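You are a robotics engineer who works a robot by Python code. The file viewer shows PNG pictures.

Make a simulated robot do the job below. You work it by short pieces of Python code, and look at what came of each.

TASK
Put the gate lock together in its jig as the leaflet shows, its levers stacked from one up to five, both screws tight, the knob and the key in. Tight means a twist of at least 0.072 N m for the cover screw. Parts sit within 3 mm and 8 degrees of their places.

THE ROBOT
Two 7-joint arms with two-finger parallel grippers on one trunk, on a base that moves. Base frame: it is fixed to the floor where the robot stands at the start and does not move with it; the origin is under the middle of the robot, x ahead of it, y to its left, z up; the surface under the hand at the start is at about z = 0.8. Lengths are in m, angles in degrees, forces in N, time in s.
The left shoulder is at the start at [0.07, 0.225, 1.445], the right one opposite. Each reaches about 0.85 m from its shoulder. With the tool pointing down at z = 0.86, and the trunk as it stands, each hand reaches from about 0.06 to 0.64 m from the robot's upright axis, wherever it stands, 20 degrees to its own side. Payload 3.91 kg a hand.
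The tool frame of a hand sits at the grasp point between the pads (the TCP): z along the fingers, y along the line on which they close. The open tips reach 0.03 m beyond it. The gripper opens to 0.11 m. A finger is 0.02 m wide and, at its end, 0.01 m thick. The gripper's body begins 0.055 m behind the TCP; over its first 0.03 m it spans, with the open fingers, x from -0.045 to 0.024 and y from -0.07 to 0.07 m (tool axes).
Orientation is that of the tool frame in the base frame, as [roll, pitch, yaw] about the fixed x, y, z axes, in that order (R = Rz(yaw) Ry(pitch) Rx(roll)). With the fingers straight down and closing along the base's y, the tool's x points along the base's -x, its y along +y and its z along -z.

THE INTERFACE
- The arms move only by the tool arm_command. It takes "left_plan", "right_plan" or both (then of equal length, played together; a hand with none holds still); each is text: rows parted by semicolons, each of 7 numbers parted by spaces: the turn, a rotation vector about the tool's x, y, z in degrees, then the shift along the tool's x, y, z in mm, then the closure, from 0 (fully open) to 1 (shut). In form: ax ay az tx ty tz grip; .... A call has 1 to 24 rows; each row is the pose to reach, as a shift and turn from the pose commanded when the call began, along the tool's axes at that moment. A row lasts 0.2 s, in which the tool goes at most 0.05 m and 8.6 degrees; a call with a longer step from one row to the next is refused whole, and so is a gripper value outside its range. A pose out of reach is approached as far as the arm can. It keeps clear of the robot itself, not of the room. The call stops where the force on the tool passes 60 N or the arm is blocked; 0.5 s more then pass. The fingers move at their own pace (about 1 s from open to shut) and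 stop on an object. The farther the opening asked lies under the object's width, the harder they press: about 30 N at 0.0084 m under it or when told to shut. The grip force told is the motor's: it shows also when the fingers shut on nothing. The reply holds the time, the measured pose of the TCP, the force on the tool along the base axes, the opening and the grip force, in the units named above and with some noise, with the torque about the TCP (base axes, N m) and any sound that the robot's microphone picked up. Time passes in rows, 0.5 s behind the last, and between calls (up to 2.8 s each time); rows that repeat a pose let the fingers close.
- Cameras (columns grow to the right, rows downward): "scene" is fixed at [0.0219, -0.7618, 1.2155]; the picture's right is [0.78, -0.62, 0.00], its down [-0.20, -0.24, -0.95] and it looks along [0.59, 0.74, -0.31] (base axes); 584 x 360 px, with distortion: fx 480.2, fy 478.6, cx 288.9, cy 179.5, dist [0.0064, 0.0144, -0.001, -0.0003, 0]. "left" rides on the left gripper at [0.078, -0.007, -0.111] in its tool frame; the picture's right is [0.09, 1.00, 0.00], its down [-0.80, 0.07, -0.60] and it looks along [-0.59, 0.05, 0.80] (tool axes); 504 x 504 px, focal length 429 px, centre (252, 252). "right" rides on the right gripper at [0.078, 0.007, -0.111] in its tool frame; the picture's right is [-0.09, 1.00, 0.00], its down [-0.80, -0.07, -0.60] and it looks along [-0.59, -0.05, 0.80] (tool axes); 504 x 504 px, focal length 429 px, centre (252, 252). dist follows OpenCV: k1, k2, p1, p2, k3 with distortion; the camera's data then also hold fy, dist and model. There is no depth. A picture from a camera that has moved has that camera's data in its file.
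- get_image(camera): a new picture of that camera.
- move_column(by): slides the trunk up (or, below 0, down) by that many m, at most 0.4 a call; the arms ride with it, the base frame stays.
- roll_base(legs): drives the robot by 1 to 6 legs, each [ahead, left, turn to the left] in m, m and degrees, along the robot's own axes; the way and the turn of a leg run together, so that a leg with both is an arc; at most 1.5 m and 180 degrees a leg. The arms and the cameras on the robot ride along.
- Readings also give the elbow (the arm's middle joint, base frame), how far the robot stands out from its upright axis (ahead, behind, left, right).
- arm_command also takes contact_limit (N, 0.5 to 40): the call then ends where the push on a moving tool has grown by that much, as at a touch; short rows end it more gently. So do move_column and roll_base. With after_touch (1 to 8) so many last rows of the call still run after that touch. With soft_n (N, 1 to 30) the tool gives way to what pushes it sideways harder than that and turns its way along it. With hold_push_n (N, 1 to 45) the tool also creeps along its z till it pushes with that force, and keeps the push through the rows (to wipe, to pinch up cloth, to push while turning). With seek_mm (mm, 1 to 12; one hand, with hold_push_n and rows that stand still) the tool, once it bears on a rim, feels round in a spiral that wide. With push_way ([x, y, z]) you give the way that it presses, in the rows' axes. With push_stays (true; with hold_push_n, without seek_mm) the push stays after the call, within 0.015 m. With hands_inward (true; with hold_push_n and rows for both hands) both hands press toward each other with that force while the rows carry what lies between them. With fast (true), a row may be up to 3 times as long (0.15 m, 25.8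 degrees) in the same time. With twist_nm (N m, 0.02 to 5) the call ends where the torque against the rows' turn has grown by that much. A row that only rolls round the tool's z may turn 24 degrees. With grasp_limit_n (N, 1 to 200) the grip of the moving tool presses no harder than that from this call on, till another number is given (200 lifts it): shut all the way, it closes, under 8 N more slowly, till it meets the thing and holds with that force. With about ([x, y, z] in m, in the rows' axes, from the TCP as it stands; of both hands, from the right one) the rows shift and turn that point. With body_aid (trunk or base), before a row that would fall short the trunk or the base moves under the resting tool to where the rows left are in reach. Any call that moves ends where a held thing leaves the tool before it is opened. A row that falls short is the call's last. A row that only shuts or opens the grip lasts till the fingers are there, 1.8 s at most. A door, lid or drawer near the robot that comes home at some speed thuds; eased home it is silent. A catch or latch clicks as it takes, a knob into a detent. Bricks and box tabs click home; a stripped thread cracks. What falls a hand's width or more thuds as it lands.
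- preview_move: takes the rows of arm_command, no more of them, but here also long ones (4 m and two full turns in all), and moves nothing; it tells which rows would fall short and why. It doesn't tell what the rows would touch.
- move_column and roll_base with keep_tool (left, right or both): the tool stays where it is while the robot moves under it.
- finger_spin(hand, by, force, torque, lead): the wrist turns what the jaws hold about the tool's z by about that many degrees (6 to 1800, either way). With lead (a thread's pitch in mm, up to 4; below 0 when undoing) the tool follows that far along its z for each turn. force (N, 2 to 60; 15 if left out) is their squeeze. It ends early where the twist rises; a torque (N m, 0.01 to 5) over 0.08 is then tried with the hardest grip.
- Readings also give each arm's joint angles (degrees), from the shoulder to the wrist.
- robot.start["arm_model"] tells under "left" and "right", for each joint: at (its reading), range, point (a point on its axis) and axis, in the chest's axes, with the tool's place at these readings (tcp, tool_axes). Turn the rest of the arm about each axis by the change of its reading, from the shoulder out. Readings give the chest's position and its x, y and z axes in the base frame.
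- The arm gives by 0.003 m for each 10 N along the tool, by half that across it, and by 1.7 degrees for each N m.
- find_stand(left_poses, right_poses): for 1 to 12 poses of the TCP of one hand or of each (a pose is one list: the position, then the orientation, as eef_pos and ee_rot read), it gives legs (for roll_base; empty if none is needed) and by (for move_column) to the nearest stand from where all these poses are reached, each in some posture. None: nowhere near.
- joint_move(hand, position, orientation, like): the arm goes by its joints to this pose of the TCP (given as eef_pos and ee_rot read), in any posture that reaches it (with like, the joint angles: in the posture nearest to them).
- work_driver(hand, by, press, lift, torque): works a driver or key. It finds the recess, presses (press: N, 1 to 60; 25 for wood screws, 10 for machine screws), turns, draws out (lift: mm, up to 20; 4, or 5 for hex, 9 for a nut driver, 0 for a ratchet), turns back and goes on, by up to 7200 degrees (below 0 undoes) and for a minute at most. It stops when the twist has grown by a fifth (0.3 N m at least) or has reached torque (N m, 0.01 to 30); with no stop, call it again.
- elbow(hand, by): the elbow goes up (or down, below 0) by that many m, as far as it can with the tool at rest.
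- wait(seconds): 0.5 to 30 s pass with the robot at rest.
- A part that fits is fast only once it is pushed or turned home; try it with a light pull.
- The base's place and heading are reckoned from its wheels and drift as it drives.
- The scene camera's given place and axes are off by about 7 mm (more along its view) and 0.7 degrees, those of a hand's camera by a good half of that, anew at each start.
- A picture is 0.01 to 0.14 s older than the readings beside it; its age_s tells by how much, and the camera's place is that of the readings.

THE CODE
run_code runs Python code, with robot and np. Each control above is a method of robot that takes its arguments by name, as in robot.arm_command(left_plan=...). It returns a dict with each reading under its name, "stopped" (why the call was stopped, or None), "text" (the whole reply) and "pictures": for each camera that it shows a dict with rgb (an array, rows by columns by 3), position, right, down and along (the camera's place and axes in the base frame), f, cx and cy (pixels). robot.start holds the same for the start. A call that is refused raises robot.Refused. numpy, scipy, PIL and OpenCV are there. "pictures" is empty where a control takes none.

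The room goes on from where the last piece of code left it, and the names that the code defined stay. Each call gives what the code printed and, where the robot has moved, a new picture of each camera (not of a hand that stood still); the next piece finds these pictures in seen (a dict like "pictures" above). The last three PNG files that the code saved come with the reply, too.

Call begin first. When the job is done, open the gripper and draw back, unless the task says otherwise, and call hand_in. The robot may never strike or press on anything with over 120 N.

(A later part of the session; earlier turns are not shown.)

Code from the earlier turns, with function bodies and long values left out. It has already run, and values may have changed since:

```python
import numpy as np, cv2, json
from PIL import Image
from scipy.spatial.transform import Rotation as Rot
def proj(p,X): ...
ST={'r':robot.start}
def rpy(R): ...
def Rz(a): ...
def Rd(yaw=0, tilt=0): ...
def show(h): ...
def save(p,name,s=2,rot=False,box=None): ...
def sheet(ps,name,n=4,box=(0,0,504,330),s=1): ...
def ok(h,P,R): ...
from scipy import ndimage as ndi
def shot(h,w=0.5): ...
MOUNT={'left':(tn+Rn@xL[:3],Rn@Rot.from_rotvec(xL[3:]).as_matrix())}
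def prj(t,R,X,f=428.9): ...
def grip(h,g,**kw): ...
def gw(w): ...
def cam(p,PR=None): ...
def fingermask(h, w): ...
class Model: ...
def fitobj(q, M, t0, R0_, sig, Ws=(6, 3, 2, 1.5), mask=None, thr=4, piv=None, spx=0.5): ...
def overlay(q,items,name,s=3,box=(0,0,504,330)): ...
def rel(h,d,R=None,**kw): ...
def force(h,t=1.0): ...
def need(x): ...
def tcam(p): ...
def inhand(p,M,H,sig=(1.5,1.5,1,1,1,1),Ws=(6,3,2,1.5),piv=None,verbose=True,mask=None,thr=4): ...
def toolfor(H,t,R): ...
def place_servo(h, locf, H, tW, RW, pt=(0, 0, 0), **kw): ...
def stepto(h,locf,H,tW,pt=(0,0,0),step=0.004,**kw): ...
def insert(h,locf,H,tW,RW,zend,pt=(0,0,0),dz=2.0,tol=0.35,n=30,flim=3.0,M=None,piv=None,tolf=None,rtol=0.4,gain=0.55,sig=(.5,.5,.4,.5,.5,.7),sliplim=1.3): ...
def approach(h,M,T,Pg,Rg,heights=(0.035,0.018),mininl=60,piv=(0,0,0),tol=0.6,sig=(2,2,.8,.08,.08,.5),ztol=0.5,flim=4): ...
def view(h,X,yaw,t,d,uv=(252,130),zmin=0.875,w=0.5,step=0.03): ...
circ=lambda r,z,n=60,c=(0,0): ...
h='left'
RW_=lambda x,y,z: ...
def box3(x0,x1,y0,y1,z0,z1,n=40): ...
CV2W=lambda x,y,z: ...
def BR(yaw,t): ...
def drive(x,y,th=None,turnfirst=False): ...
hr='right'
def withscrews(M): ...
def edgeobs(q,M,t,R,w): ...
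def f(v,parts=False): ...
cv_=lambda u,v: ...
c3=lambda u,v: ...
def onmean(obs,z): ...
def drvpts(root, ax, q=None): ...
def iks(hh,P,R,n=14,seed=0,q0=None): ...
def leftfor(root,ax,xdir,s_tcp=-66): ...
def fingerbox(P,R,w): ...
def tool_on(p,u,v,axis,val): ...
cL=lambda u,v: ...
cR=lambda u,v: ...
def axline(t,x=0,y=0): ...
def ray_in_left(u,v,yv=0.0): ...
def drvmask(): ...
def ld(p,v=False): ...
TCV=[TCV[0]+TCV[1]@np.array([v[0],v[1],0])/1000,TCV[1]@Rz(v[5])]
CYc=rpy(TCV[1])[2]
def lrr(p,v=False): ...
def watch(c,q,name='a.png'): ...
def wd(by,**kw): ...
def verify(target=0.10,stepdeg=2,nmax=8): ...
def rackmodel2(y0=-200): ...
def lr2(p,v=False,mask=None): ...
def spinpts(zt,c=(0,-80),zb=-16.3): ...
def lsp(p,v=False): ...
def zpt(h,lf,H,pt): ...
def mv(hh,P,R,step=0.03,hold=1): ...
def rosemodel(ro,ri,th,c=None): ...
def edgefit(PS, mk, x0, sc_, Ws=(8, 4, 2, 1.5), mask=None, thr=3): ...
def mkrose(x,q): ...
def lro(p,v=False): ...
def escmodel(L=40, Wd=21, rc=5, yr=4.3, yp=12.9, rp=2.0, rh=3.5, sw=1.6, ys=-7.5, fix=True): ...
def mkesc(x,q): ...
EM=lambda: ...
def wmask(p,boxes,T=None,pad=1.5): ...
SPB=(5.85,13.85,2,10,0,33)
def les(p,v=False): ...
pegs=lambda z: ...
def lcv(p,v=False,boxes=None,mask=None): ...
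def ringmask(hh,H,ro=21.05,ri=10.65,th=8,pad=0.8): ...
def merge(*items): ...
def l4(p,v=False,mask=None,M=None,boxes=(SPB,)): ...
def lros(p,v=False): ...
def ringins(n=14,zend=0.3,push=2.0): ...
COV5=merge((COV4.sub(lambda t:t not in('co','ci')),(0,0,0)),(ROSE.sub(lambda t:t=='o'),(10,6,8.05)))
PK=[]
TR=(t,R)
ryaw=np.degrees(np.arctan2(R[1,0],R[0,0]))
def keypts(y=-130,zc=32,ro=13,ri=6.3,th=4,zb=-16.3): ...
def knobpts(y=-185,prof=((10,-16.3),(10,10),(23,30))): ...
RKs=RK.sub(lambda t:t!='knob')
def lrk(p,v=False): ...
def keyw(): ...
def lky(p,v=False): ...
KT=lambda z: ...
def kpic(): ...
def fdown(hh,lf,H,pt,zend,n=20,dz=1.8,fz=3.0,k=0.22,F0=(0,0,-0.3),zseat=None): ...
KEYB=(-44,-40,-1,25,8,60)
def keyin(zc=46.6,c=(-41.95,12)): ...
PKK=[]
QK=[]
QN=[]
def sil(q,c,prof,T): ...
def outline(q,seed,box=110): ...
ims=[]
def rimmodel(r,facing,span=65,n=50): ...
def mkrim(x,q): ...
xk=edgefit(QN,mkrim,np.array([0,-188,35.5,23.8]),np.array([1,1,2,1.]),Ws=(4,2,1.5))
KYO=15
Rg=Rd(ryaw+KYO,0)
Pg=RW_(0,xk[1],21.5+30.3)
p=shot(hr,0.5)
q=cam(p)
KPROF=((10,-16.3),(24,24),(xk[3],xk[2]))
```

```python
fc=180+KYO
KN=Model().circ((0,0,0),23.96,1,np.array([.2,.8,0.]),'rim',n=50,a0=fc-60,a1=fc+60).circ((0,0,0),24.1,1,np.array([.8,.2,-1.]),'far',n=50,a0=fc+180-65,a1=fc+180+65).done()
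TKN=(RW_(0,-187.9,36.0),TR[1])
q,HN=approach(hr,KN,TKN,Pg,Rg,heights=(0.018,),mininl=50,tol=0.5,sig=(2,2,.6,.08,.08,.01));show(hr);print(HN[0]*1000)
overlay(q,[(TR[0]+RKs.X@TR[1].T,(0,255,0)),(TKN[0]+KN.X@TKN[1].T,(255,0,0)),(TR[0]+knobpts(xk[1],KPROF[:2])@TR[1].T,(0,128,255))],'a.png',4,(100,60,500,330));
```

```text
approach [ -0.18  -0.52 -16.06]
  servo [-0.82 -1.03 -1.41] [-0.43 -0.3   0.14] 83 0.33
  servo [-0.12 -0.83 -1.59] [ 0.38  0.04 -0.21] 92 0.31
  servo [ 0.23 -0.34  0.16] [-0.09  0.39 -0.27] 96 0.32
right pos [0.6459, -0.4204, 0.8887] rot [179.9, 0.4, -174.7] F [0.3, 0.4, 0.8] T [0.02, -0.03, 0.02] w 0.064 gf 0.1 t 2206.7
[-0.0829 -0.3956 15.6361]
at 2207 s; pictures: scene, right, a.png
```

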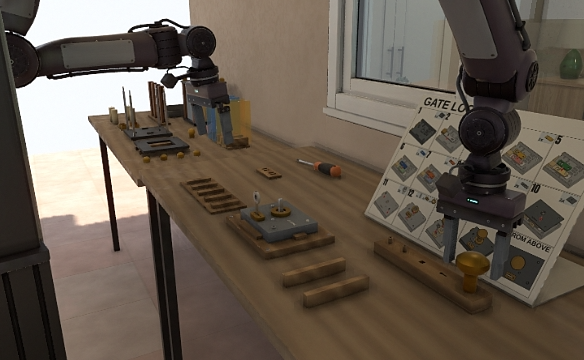

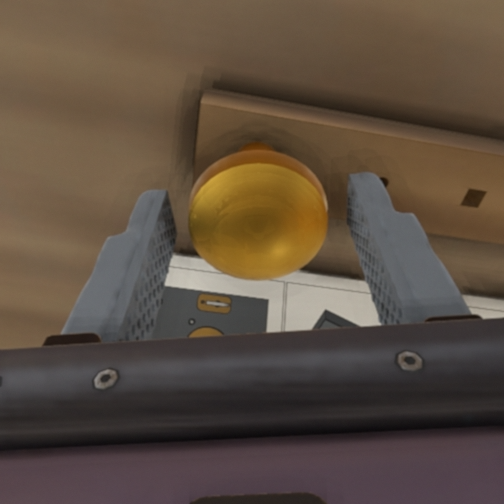

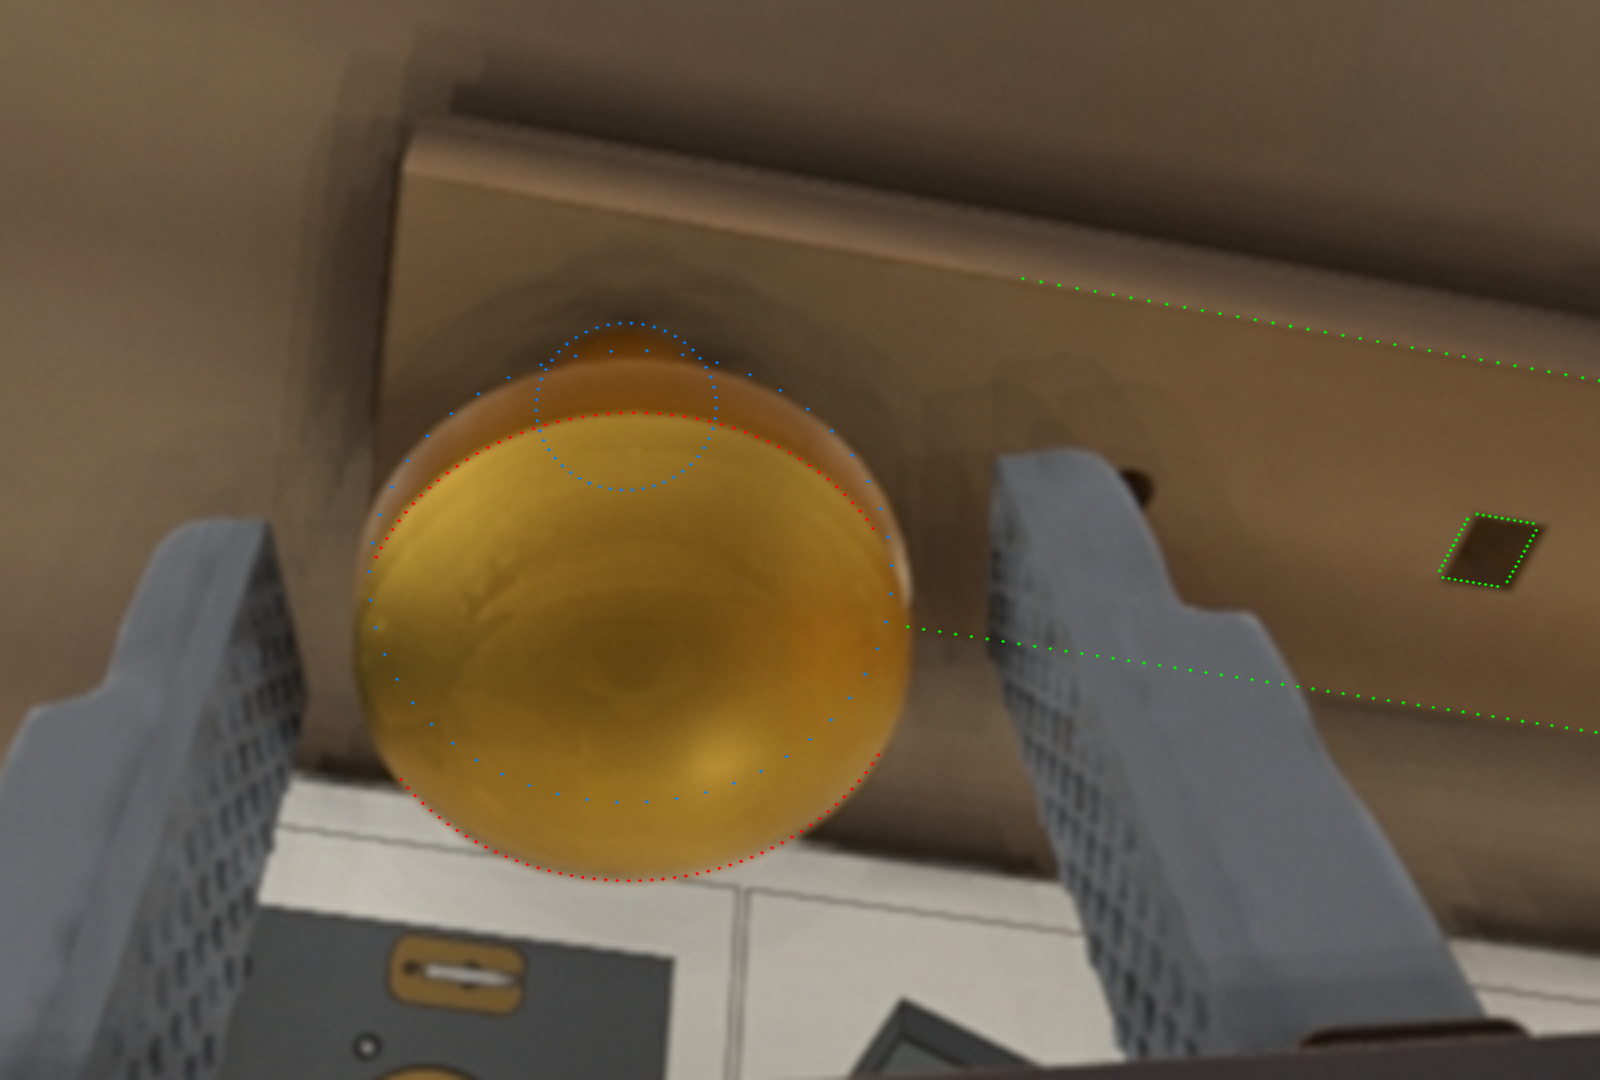

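```python
grip(hr,gw(0.055));grip(hr,1.0);print(force(hr,0.6));show(hr)
p=shot(hr,0);PS=[p];HN1=inhand(p,KN,HN,sig=(1,1,.4,.3,.3,.01),mask=fingermask(hr,0.046))
for i in range(5):
    r=rel(hr,(0,0,7),step=0.003,hold=2,contact_limit=10);show(hr);need(not r['stopped']);PS.append(shot(hr,0))
HN2=inhand(PS[-1],KN,HN1,sig=(.5,.5,.5,2,2,.01),mask=fingermask(hr,0.046))
sheet(PS,'a.png',n=3,box=(170,80,350,290),s=3.5)
```

```text
[0.4 0.3 0.5]
right pos [0.6484, -0.4197, 0.888] rot [179.7, 0.0, -174.6] F [0.4, 0.3, 0.5] T [0.01, 0.0, 0.04] w 0.0485 gf 29.6 t 2209.3
inhand 92 91 0.15 t [ 0.48  0.31 15.93] rot [ -0.15   0.58 164.73] dv [-0.73  0.54 -0.3   0.02  0.21  0.  ] sd [0.15 0.08 0.26 0.23 0.23 0.01]
right pos [0.6477, -0.4195, 0.8947] rot [179.7, 0.0, -174.6] F [-0.2, -0.2, -1.6] T [0.01, 0.0, 0.02] w 0.0485 gf 30.1 t 2210.5
right pos [0.6468, -0.4191, 0.9017] rot [179.6, 0.0, -174.6] F [0.0, 0.1, -1.2] T [0.04, 0.0, 0.0] w 0.0485 gf 29.9 t 2211.7
right pos [0.647, -0.418, 0.9081] rot [179.7, 0.0, -174.6] F [-0.6, 0.2, -1.7] T [-0.03, 0.02, -0.02] w 0.0485 gf 29.8 t 2212.9
right pos [0.6464, -0.4189, 0.9141] rot [179.6, 0.0, -174.6] F [-0.5, 0.5, -1.3] T [-0.01, 0.01, -0.02] w 0.0485 gf 30.3 t 2214.1
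right pos [0.6474, -0.4203, 0.9218] rot [179.6, 0.0, -174.6] F [-0.2, -0.1, -2.4] T [0.01, -0.02, -0.02] w 0.0485 gf 29.7 t 2215.3
inhand 92 86 0.17 t [ 0.46  0.13 15.91] rot [ -1.38  -0.14 164.74] dv [ 0.07 -0.17  0.02 -1.23 -0.72 -0.  ] sd [0.21 0.08 0.36 0.37 0.38 0.01]
at 2215 s; pictures: scene, right, a.png
```

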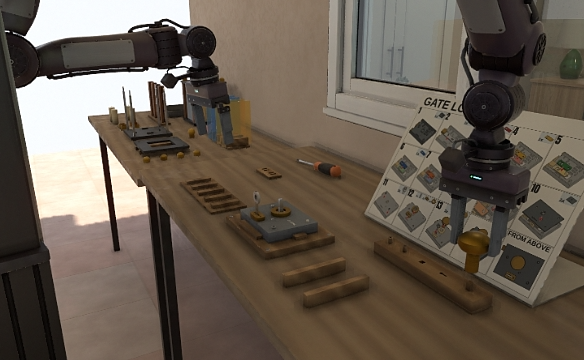

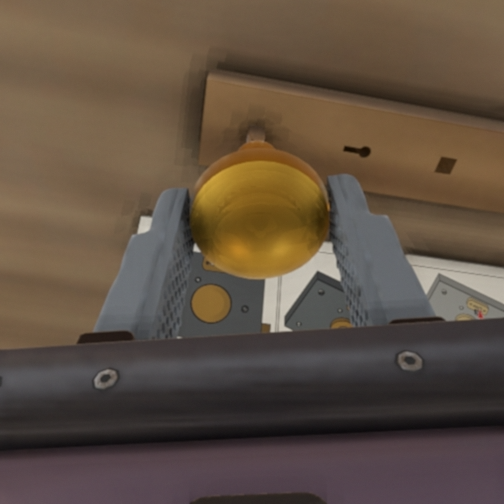

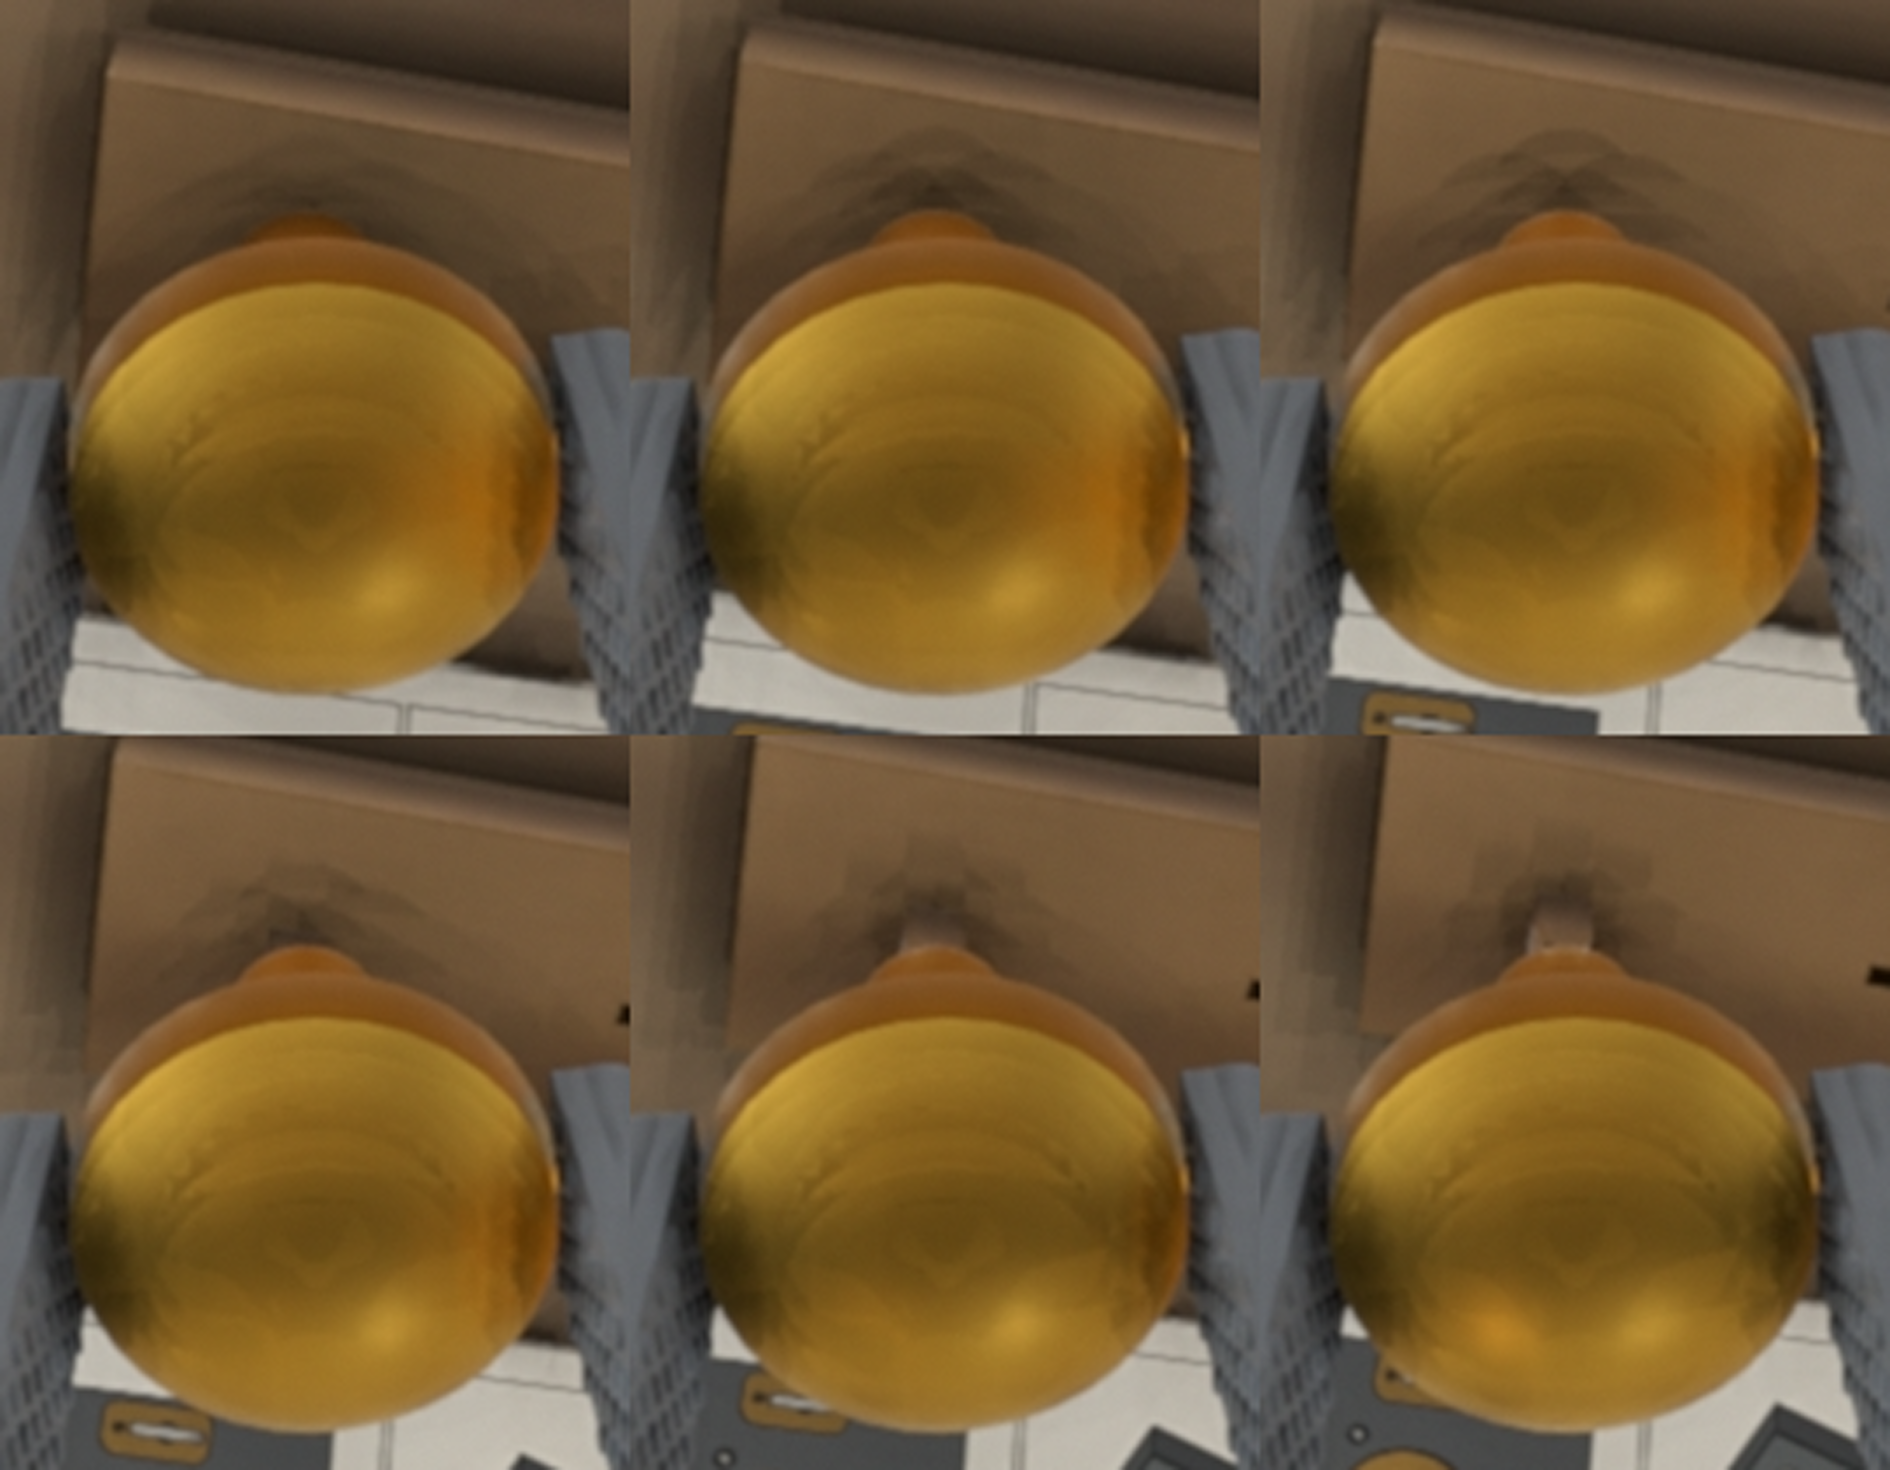

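```python
rel(hr,(0,0,15),step=0.01,hold=0);rel(hr,Rz(ryaw)@np.array([0,55,0]),step=0.015,hold=2)
p=shot(hr,0.5);q=cam(p);u,v=proj(q,RW_(0,-188,-8)).astype(int)
im1=overlay(q,[],None,12,(u-35,v-35,u+35,v+35));im2=overlay(q,[(TR[0]+box3(-4,4,-192,-184,-16.3,-2,12)@TR[1].T,(255,0,0))],None,12,(u-35,v-35,u+35,v+35))
Image.fromarray(np.hstack([im1,im2])).save('a.png');show(hr)
```

```text
right pos [0.6569, -0.3649, 0.9372] rot [179.6, 0.0, -174.6] F [1.0, 0.0, -1.8] T [0.02, 0.02, 0.0] w 0.0485 gf 30.2 t 2217.9
at 2218 s; pictures: scene, right, a.png
```

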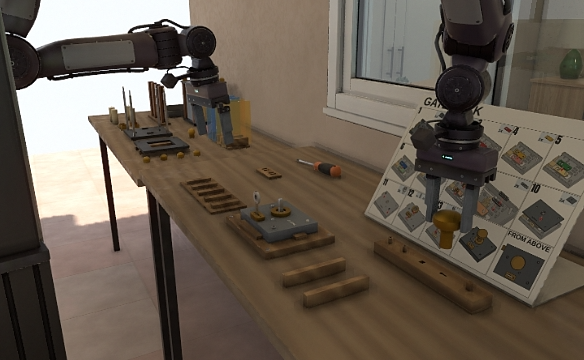

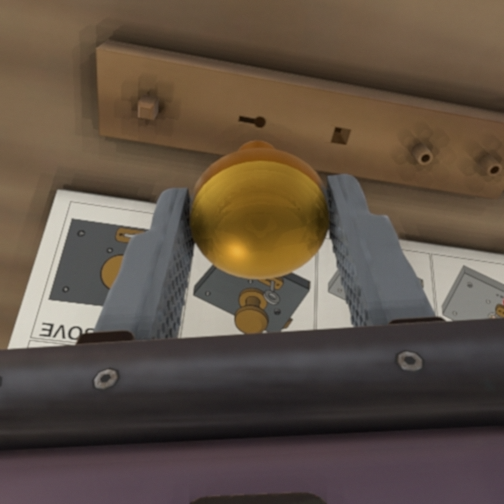

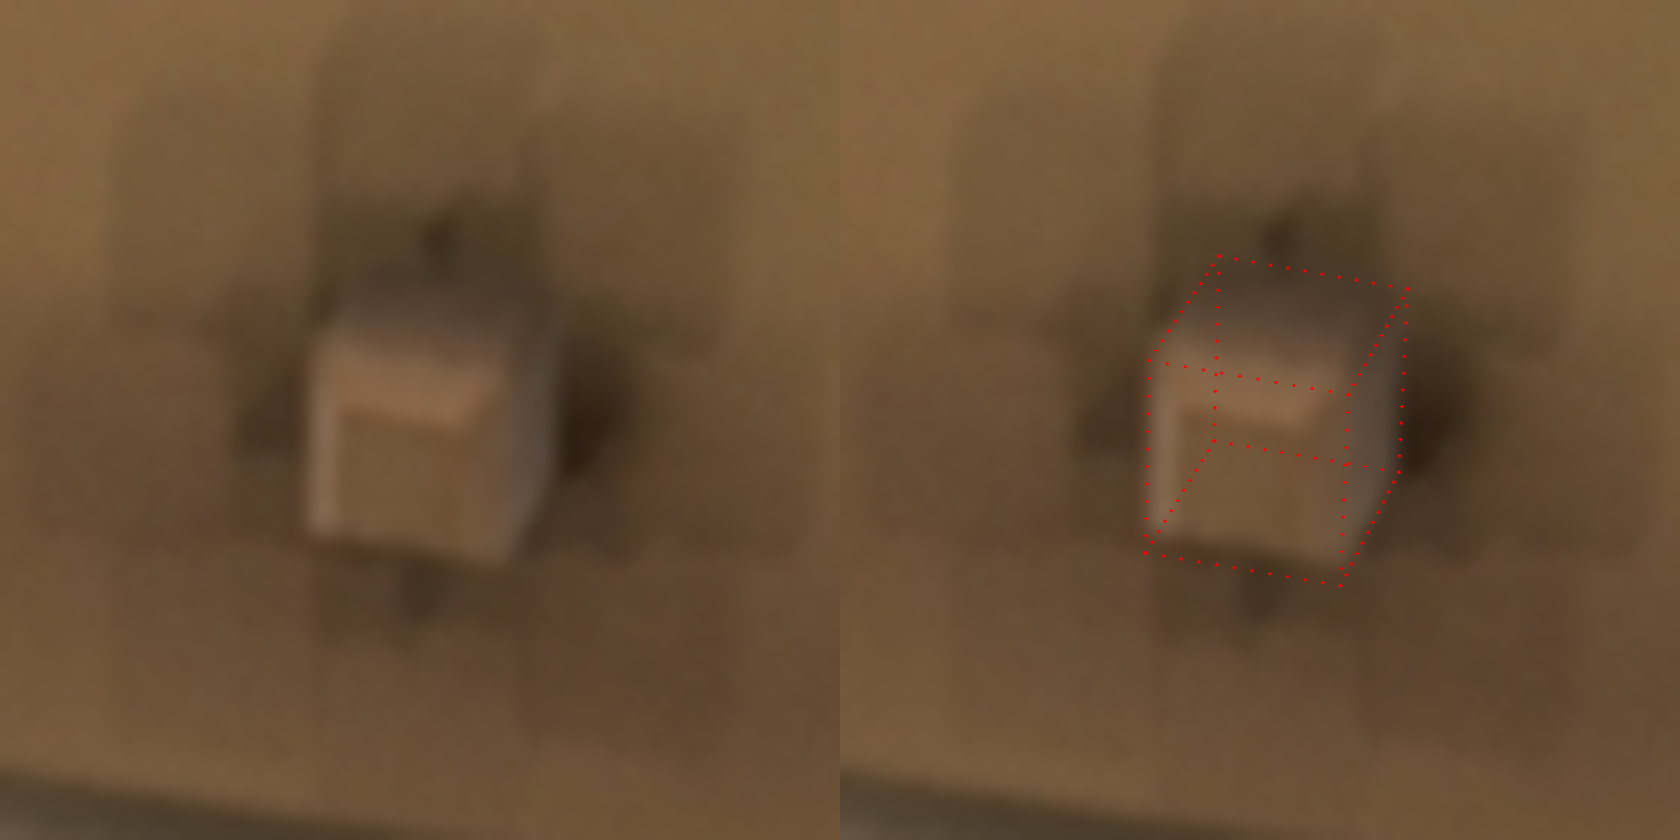

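```python
HN=[HN1[0].copy(),HN1[1].copy()];ptn=(0,0,-52.3)
rel(hr,(0,0,30),step=0.015,hold=0)
P,R=toolfor(HN,CV2W(10,6-35,52.3+48),TCV[1]);print(P,rpy(R))
mv(hr,np.array([0.60,-0.18,0.97]),R,step=0.025);mv(hr,P,R,step=0.02,hold=2)
def knobmask(H,pad=0.8):
    m=np.zeros((504,504),np.uint8)
    for prof in (((24+pad,0),(25+pad,-5),(24+pad,-10),(18,-16),(14,5)),((10+pad,-15),(10+pad,-52.3))):
        uv=np.concatenate([prj(*MOUNT[hr],H[0]+circ(r_,z,40)@H[1].T) for r_,z in prof]);cv2.fillConvexPoly(m,cv2.convexHull(np.round(uv).astype(np.int32)),1)
    return m>0
KEYB2=(-44,-40,-4.5,25,8,60)
def keymask(p):
    q=cam(p);m=np.zeros((504,504),np.uint8)
    for pts in (keyin(46,(-42.3,8.6))[:-20],np.concatenate([circ(3,8,12,(-42,10.7)),circ(3,35,12,(-42.3,9.2))])):
        cv2.fillConvexPoly(m,cv2.convexHull(np.round(proj(q,TCV[0]+pts@TCV[1].T)).astype(np.int32)),1)
    return cv2.dilate(m,np.ones((11,11),np.uint8))>0
def lkn(p,v=False): return l4(p,v,M=COV5,mask=knobmask(HN)|keymask(p))
p=shot(hr,0.5);q=lkn(p,True);PSP=(p,q)
u,v=proj(q,CV2W(10,6,25)).astype(int)
im1=overlay(q,[(TCV[0]+spinpts(32.2,(9.85,6.0),0)@TCV[1].T,(255,0,0))],None,14,(u-32,v-32,u+32,v+32))
im2=overlay(tcam(p),[(HN[0]+circ(10,-52.3,60)@HN[1].T,(255,0,0)),(HN[0]+KN.X@HN[1].T,(0,255,0))],None,14,(225,120,289,184))
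Image.fromarray(np.hstack([im1,im2])).save('a.png')
ims=[]
for q_ in QK:
    u,v=proj(q_,CV2W(10,6,25)).astype(int);ims.append(overlay(q_,[(TCV[0]+spinpts(32.2,(9.85,6.0),0)@TCV[1].T,(255,0,0))],None,16,(u-25,v-25,u+25,v+25)))
Image.fromarray(np.hstack(ims)).save('b.png')
```

```text
[ 0.5791 -0.054   0.9541] [-179.9886    0.599  -175.0843]
right [0.5996, -0.1825, 0.9661] [62.1, 43.1, -94.9, 96.6, -67.3, -23.1, 134.9] [0.2, 0.0, -1.4]
right [0.5802, -0.0551, 0.9523] [59.6, 22.7, -95.0, 89.0, -71.1, -28.1, 147.9] [-0.2, 0.5, -2.3]
loc 279 273 0.13 [-1.42 -2.01  0.59  0.02  0.01  0.04] [0.06 0.05 0.15 0.07 0.08 0.07]
at 2223 s; pictures: scene, right, a.png, b.png
```

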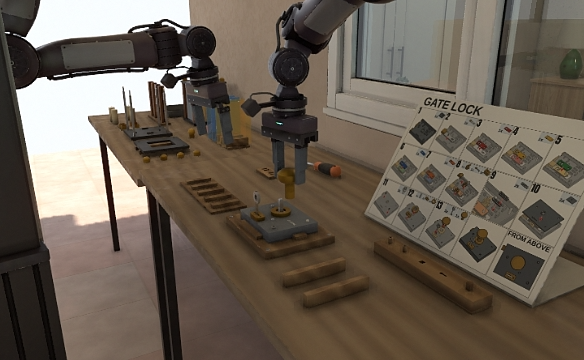

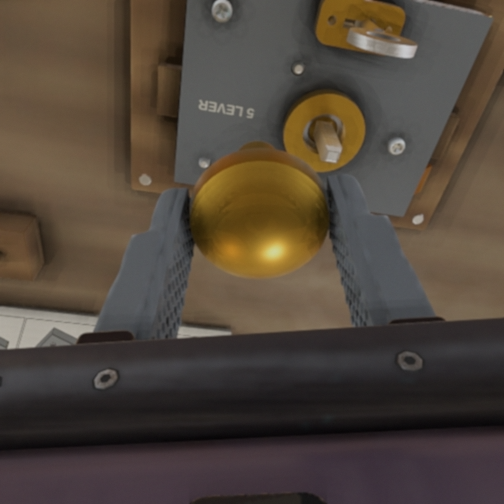

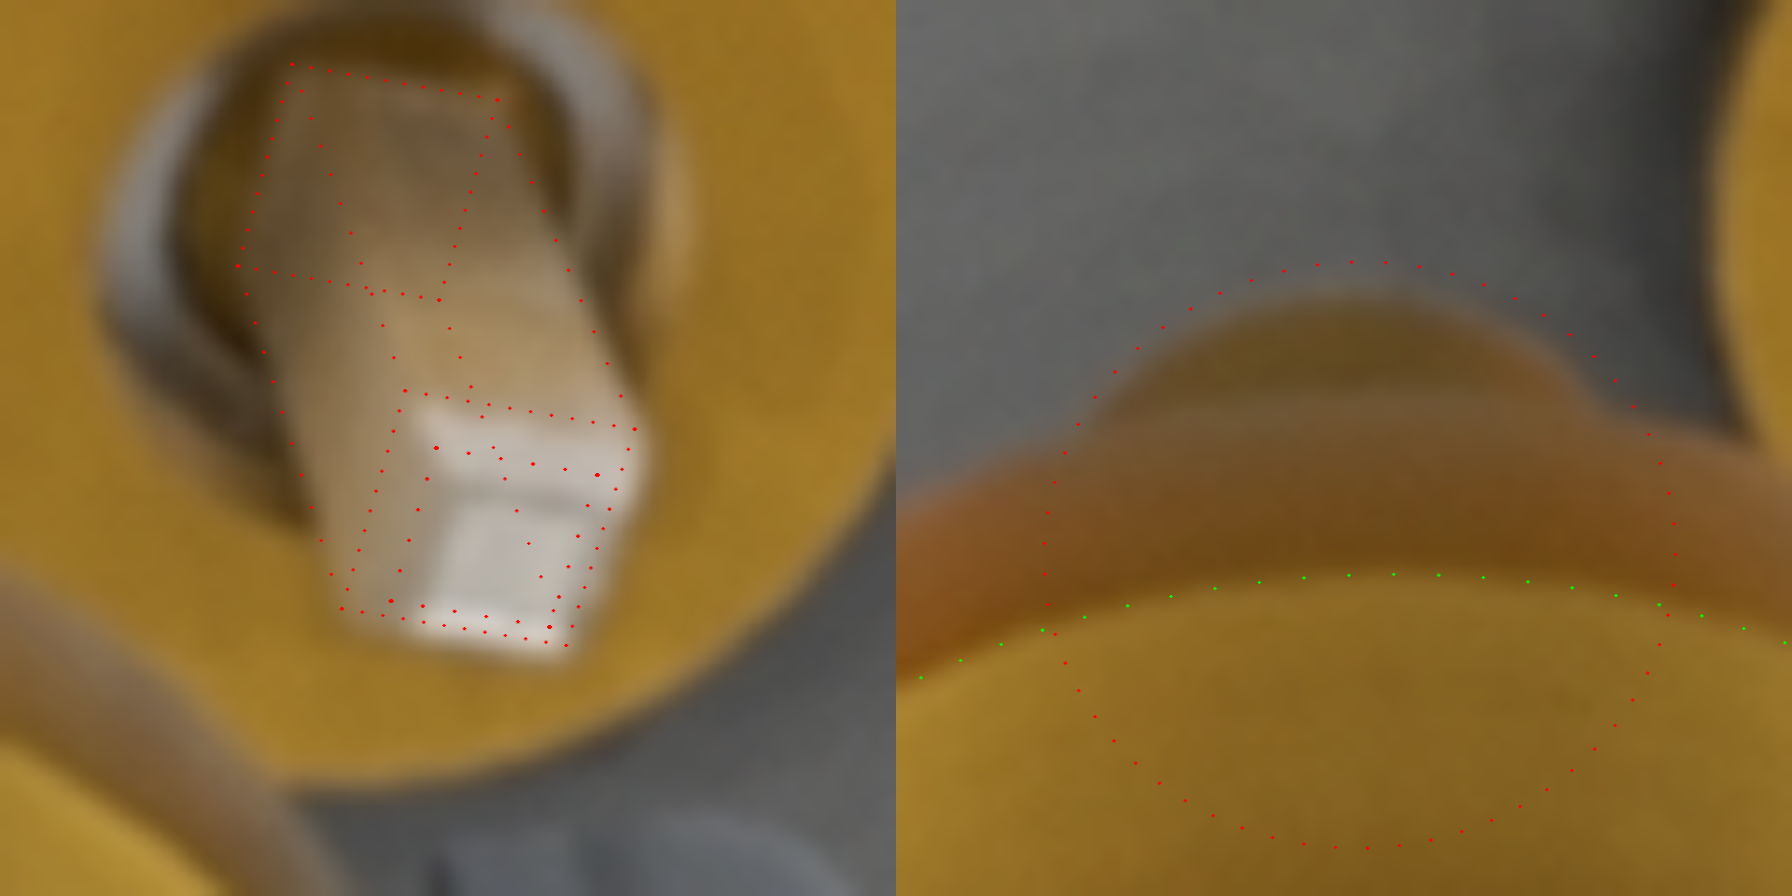

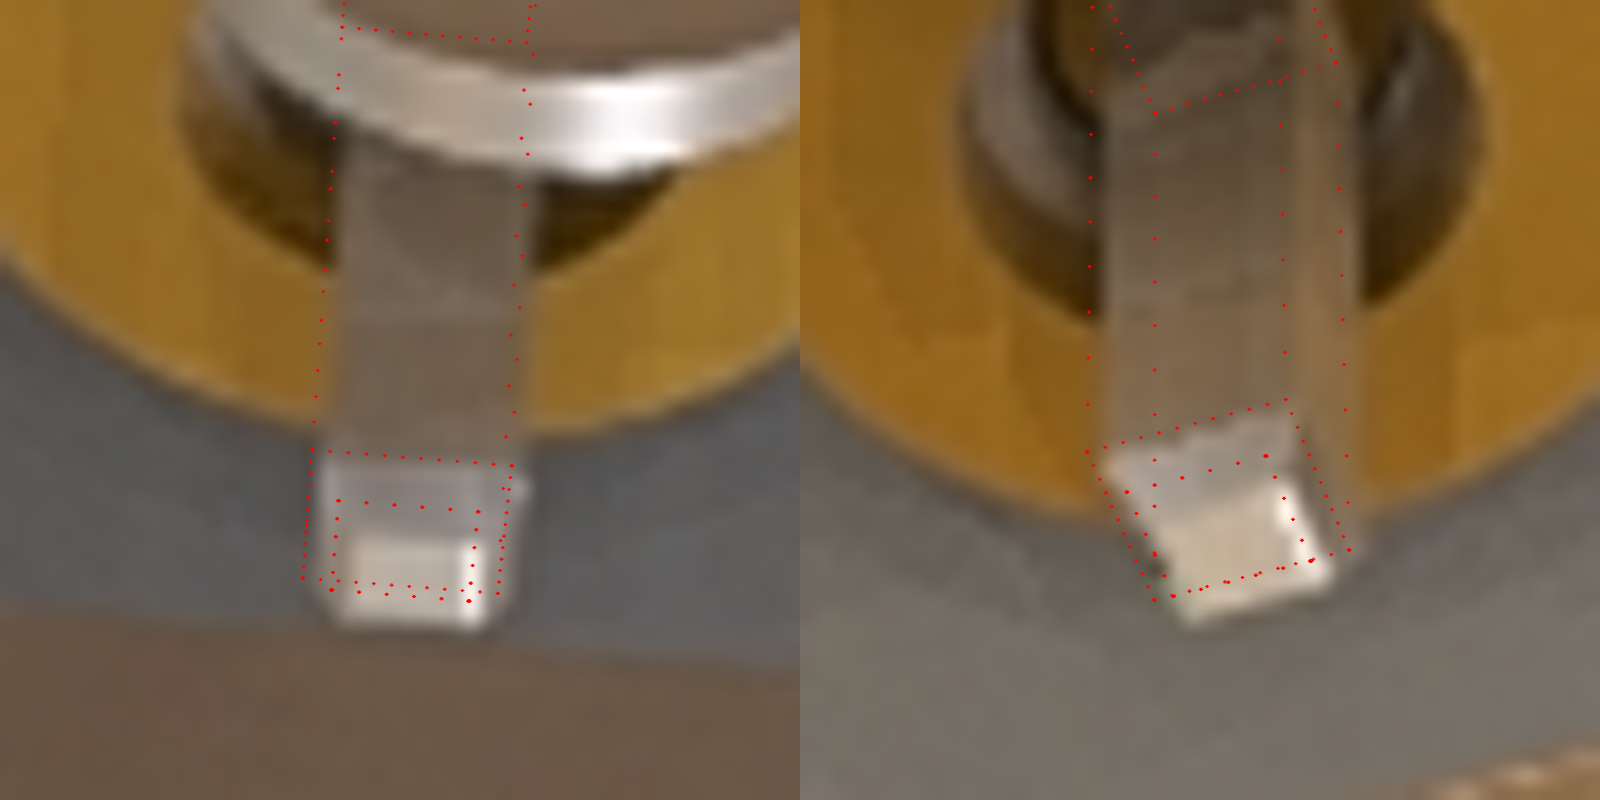

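```python
HN[1]=Rot.from_rotvec([0.4,-0.55,0],degrees=True).as_matrix()@HN1[1]
print((HN[0]+HN[1]@np.array(ptn)/1000)*1000,(HN1[0]+HN1[1]@np.array(ptn)/1000)*1000)
NT=lambda z:CV2W(10.15,6.35,z)
stepto(hr,lkn,HN,NT(46),pt=ptn,step=0.01)
q,okk=place_servo(hr,lkn,HN,NT(37.5),TCV[1],pt=ptn,tol=0.45,ztol=0.8,atol=0.4,gain=0.6,n=8)
p=shot(hr,0);q=lkn(p,True);show(hr);print(ST['all']['right_joint angles'])
overlay(q,[(TCV[0]+COV5.X@TCV[1].T,(0,255,0))],'a.png',3);
```

```text
[ 0.5274 -0.0398 68.2296] [ 1.0294  0.3253 68.228 ]
  servo [ 2.64  0.08 -8.35] [0.25 0.6  0.2 ] 252 0.13
  servo [ 1.43 -0.3  -3.19] [-0.06  0.15 -0.29] 247 0.13
  servo [ 0.67  0.03 -1.67] [ 0.29 -0.2   0.17] 248 0.15
  servo [-0.19 -0.11 -0.56] [-0.06  0.06  0.2 ] 248 0.12
loc 254 248 0.12 [-1.12 -1.53 -1.05  0.03  0.    0.04] [0.06 0.04 0.14 0.07 0.07 0.07]
right pos [0.5859, -0.0192, 0.9433] rot [179.6, 0.1, -175.3] F [-0.8, 0.4, -2.0] T [0.0, 0.0, -0.02] w 0.0485 gf 29.7 t 2227.2
[58.7, 15.9, -94.5, 82.2, -71.3, -27.7, 147.8]
at 2227 s; pictures: scene, right, a.png
```

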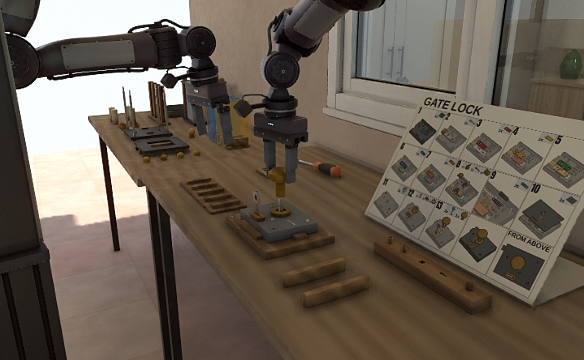

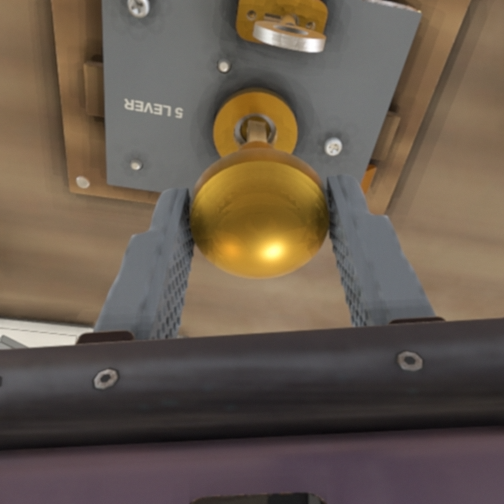

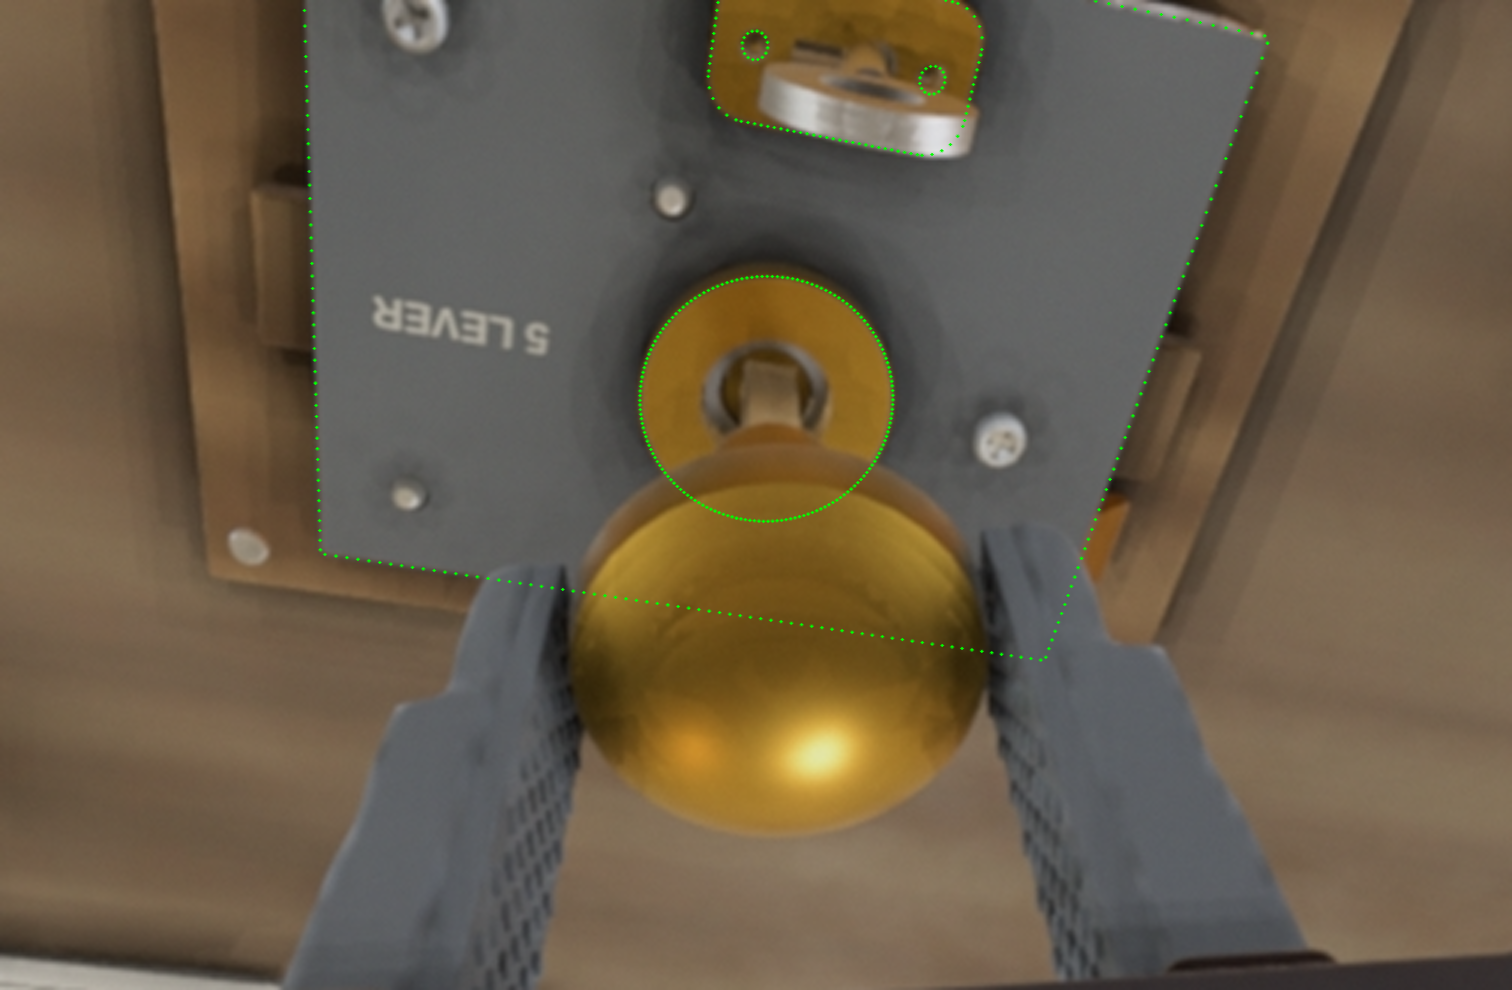

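```python
F0=force(hr,1.0);print(F0)
q,why=insert(hr,lkn,HN,NT(0),TCV[1],0.8379+0.025,pt=ptn,dz=1.8,tol=0.65,n=18,flim=3.0);print(why);show(hr)
p=shot(hr,0);inhand(p,KN,HN,sig=(.5,.5,.5,2,2,.01),mask=fingermask(hr,0.046));save(p,'a.png',5,box=(170,80,350,290))
```

```text
[ 0.1 -0.4 -1.5]
  z 0.8760 e [-0.11 -0.04] rv [-0.05  0.06  0.18] F [-0.  -0.2 -1.5] slip [0. 0. 0.]
  z 0.8752 e [-0.59 -0.27] rv [-0.06  0.08  0.16] F [ 0.1 -0.  -1.7] slip [0. 0. 0.]
  z 0.8729 e [0.04 0.05] rv [-0.1   0.09  0.17] F [ 0.2  0.4 -1.5] slip [0. 0. 0.]
  z 0.8704 e [ 0.55 -0.3 ] rv [-0.03  0.09  0.17] F [-0.1 -0.2 -1.3] slip [0. 0. 0.]
  z 0.8682 e [-0.26  0.39] rv [-0.05  0.11  0.19] F [-0.1 -0.  -1.8] slip [0. 0. 0.]
  z 0.8670 e [-0.16  0.18] rv [-0.04  0.06  0.18] F [-0.2  0.4 -1.7] slip [0. 0. 0.]
  z 0.8647 e [ 0.68 -0.45] rv [-0.02  0.06  0.18] F [-0.1  0.2 -1.2] slip [0. 0. 0.]
  z 0.8647 e [ 0.65 -0.51] rv [-0.05  0.06  0.18] F [ 0.2  0.  -1.6] slip [0. 0. 0.]
  z 0.8654 e [-1.14 -0.38] rv [-0.07  0.05  0.18] F [-0.4  0.5 -1.4] slip [0. 0. 0.]
  z 0.8653 e [-1.12 -0.32] rv [-0.07  0.05  0.17] F [-0.1  0.4 -1.5] slip [0. 0. 0.]
  z 0.8649 e [-0.6 -0.3] rv [-0.    0.07  0.17] F [-0.1 -0.4 -1.5] slip [0. 0. 0.]
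  z 0.8649 e [ 0.32 -0.03] rv [-0.04  0.09  0.18] F [-0.3 -0.  -1.7] slip [0. 0. 0.]
  z 0.8634 e [0.14 0.62] rv [-0.06  0.09  0.18] F [-0.1  0.  -1.5] slip [0. 0. 0.]
  z 0.8628 e [0.42 0.25] rv [-0.02  0.09  0.19] F [-0.3 -0.  -1.5] slip [0. 0. 0.]
end
right pos [0.5847, -0.0198, 0.9315] rot [179.5, 0.2, -175.1] F [-0.1, 0.2, -1.4] T [-0.02, 0.01, 0.0] w 0.0485 gf 30.2 t 2242.5
inhand 92 92 0.13 t [ 0.54  0.27 15.81] rot [ -0.6    0.28 164.73] dv [-0.04 -0.06  0.12 -0.21  0.33 -0.  ] sd [0.21 0.08 0.36 0.35 0.37 0.01]
at 2243 s; pictures: scene, right, a.png
```

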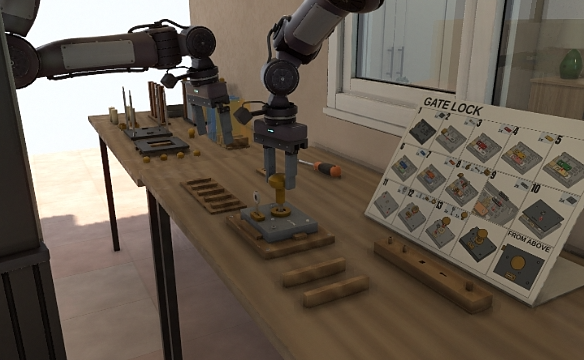

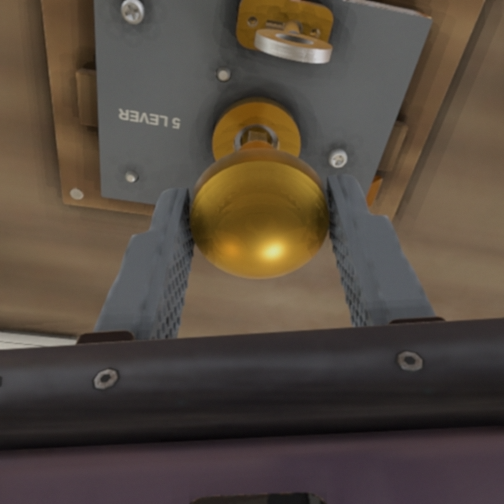

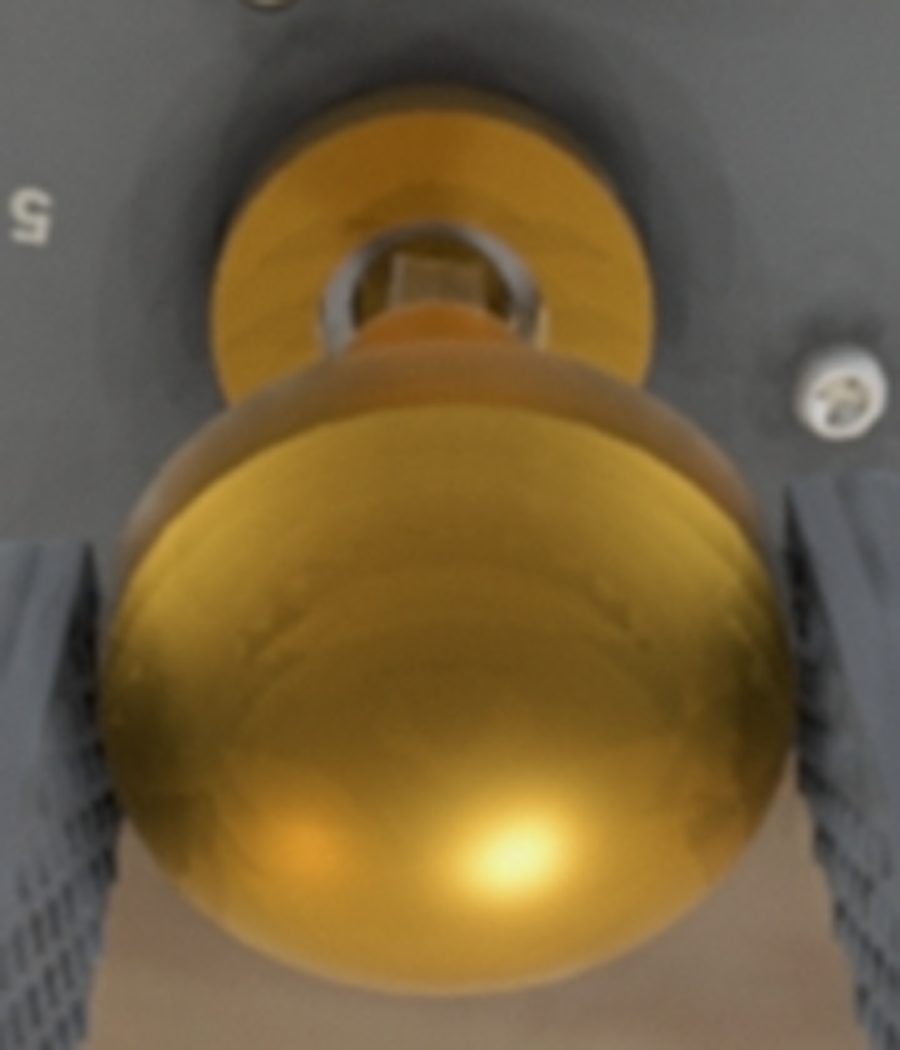

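```python
q,why=insert(hr,lkn,HN,CV2W(10,6,0),TCV[1],0.8379+0.001,pt=ptn,dz=2.5,tol=1.0,n=22,flim=3.0,tolf=lambda z:1.0 if z>0.8379+0.012 else 0.6);print(why);show(hr);print(zpt(hr,lkn,HN,ptn))
p=shot(hr,0);inhand(p,KN,HN,sig=(.5,.5,.5,2,2,.01),mask=fingermask(hr,0.046));save(p,'a.png',5,box=(170,80,350,290))
```

```text
z 0.8628 e [ 0.27 -0.1 ] rv [-0.02  0.08  0.19] F [-0.3 -0.  -1.5] slip [0. 0. 0.]
  z 0.8604 e [0.64 0.35] rv [-0.04  0.1   0.2 ] F [ 0.2 -0.2 -1.4] slip [0. 0. 0.]
  z 0.8581 e [-0.15 -0.63] rv [-0.05  0.07  0.18] F [-0.2  0.1 -1.6] slip [0. 0. 0.]
  z 0.8556 e [-0.48  0.87] rv [-0.07  0.05  0.17] F [ 0.   0.1 -1.6] slip [0. 0. 0.]
  z 0.8531 e [-0.21 -0.32] rv [-0.07  0.12  0.18] F [-0.2  0.3 -1.6] slip [0. 0. 0.]
  z 0.8504 e [0.28 0.28] rv [-0.04  0.02  0.19] F [-0.4 -0.  -1.7] slip [0. 0. 0.]
  z 0.8480 e [ 0.41 -0.19] rv [-0.04  0.07  0.19] F [ 0.1 -0.  -1.8] slip [0. 0. 0.]
  z 0.8458 e [-0.1  -0.21] rv [-0.05  0.08  0.19] F [-0.1  0.1 -1.4] slip [0. 0. 0.]
  z 0.8428 e [-0.09 -0.5 ] rv [-0.07  0.05  0.17] F [-0.2 -0.1 -1.7] slip [0. 0. 0.]
  z 0.8406 e [0.34 0.66] rv [-0.04  0.1   0.18] F [ 0.   0.2 -1.2] slip [0. 0. 0.]
  z 0.8403 e [-0.97 -0.55] rv [-0.06  0.05  0.19] F [ 0.3 -0.2 -1.2] slip [0. 0. 0.]
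  z 0.8402 e [-0.17 -0.56] rv [-0.07  0.09  0.18] F [ 0.   0.  -0.5] slip [0. 0. 0.]
  >> stopped in row 3 (right hand): the force on the tool changed by as much as was asked; the commanded pose now lies on the row's line, as far along as the tool got
  touch at z 0.8402 [ 0.15 -0.42] [-0.3 -0.6 -0.3]
touch
right pos [0.5842, -0.0201, 0.909] rot [179.6, 0.2, -175.1] F [-0.3, -0.6, -0.3] T [0.01, -0.03, 0.02] w 0.0485 gf 30.0 t 2258.9
[9.8567 6.4131 2.3081]
inhand 92 92 0.16 t [ 0.53  0.27 15.84] rot [ -0.58   0.19 164.73] dv [-0.03 -0.06  0.09 -0.19  0.25 -0.  ] sd [0.21 0.08 0.36 0.35 0.37 0.01]
at 2259 s; pictures: scene, right, a.png
```

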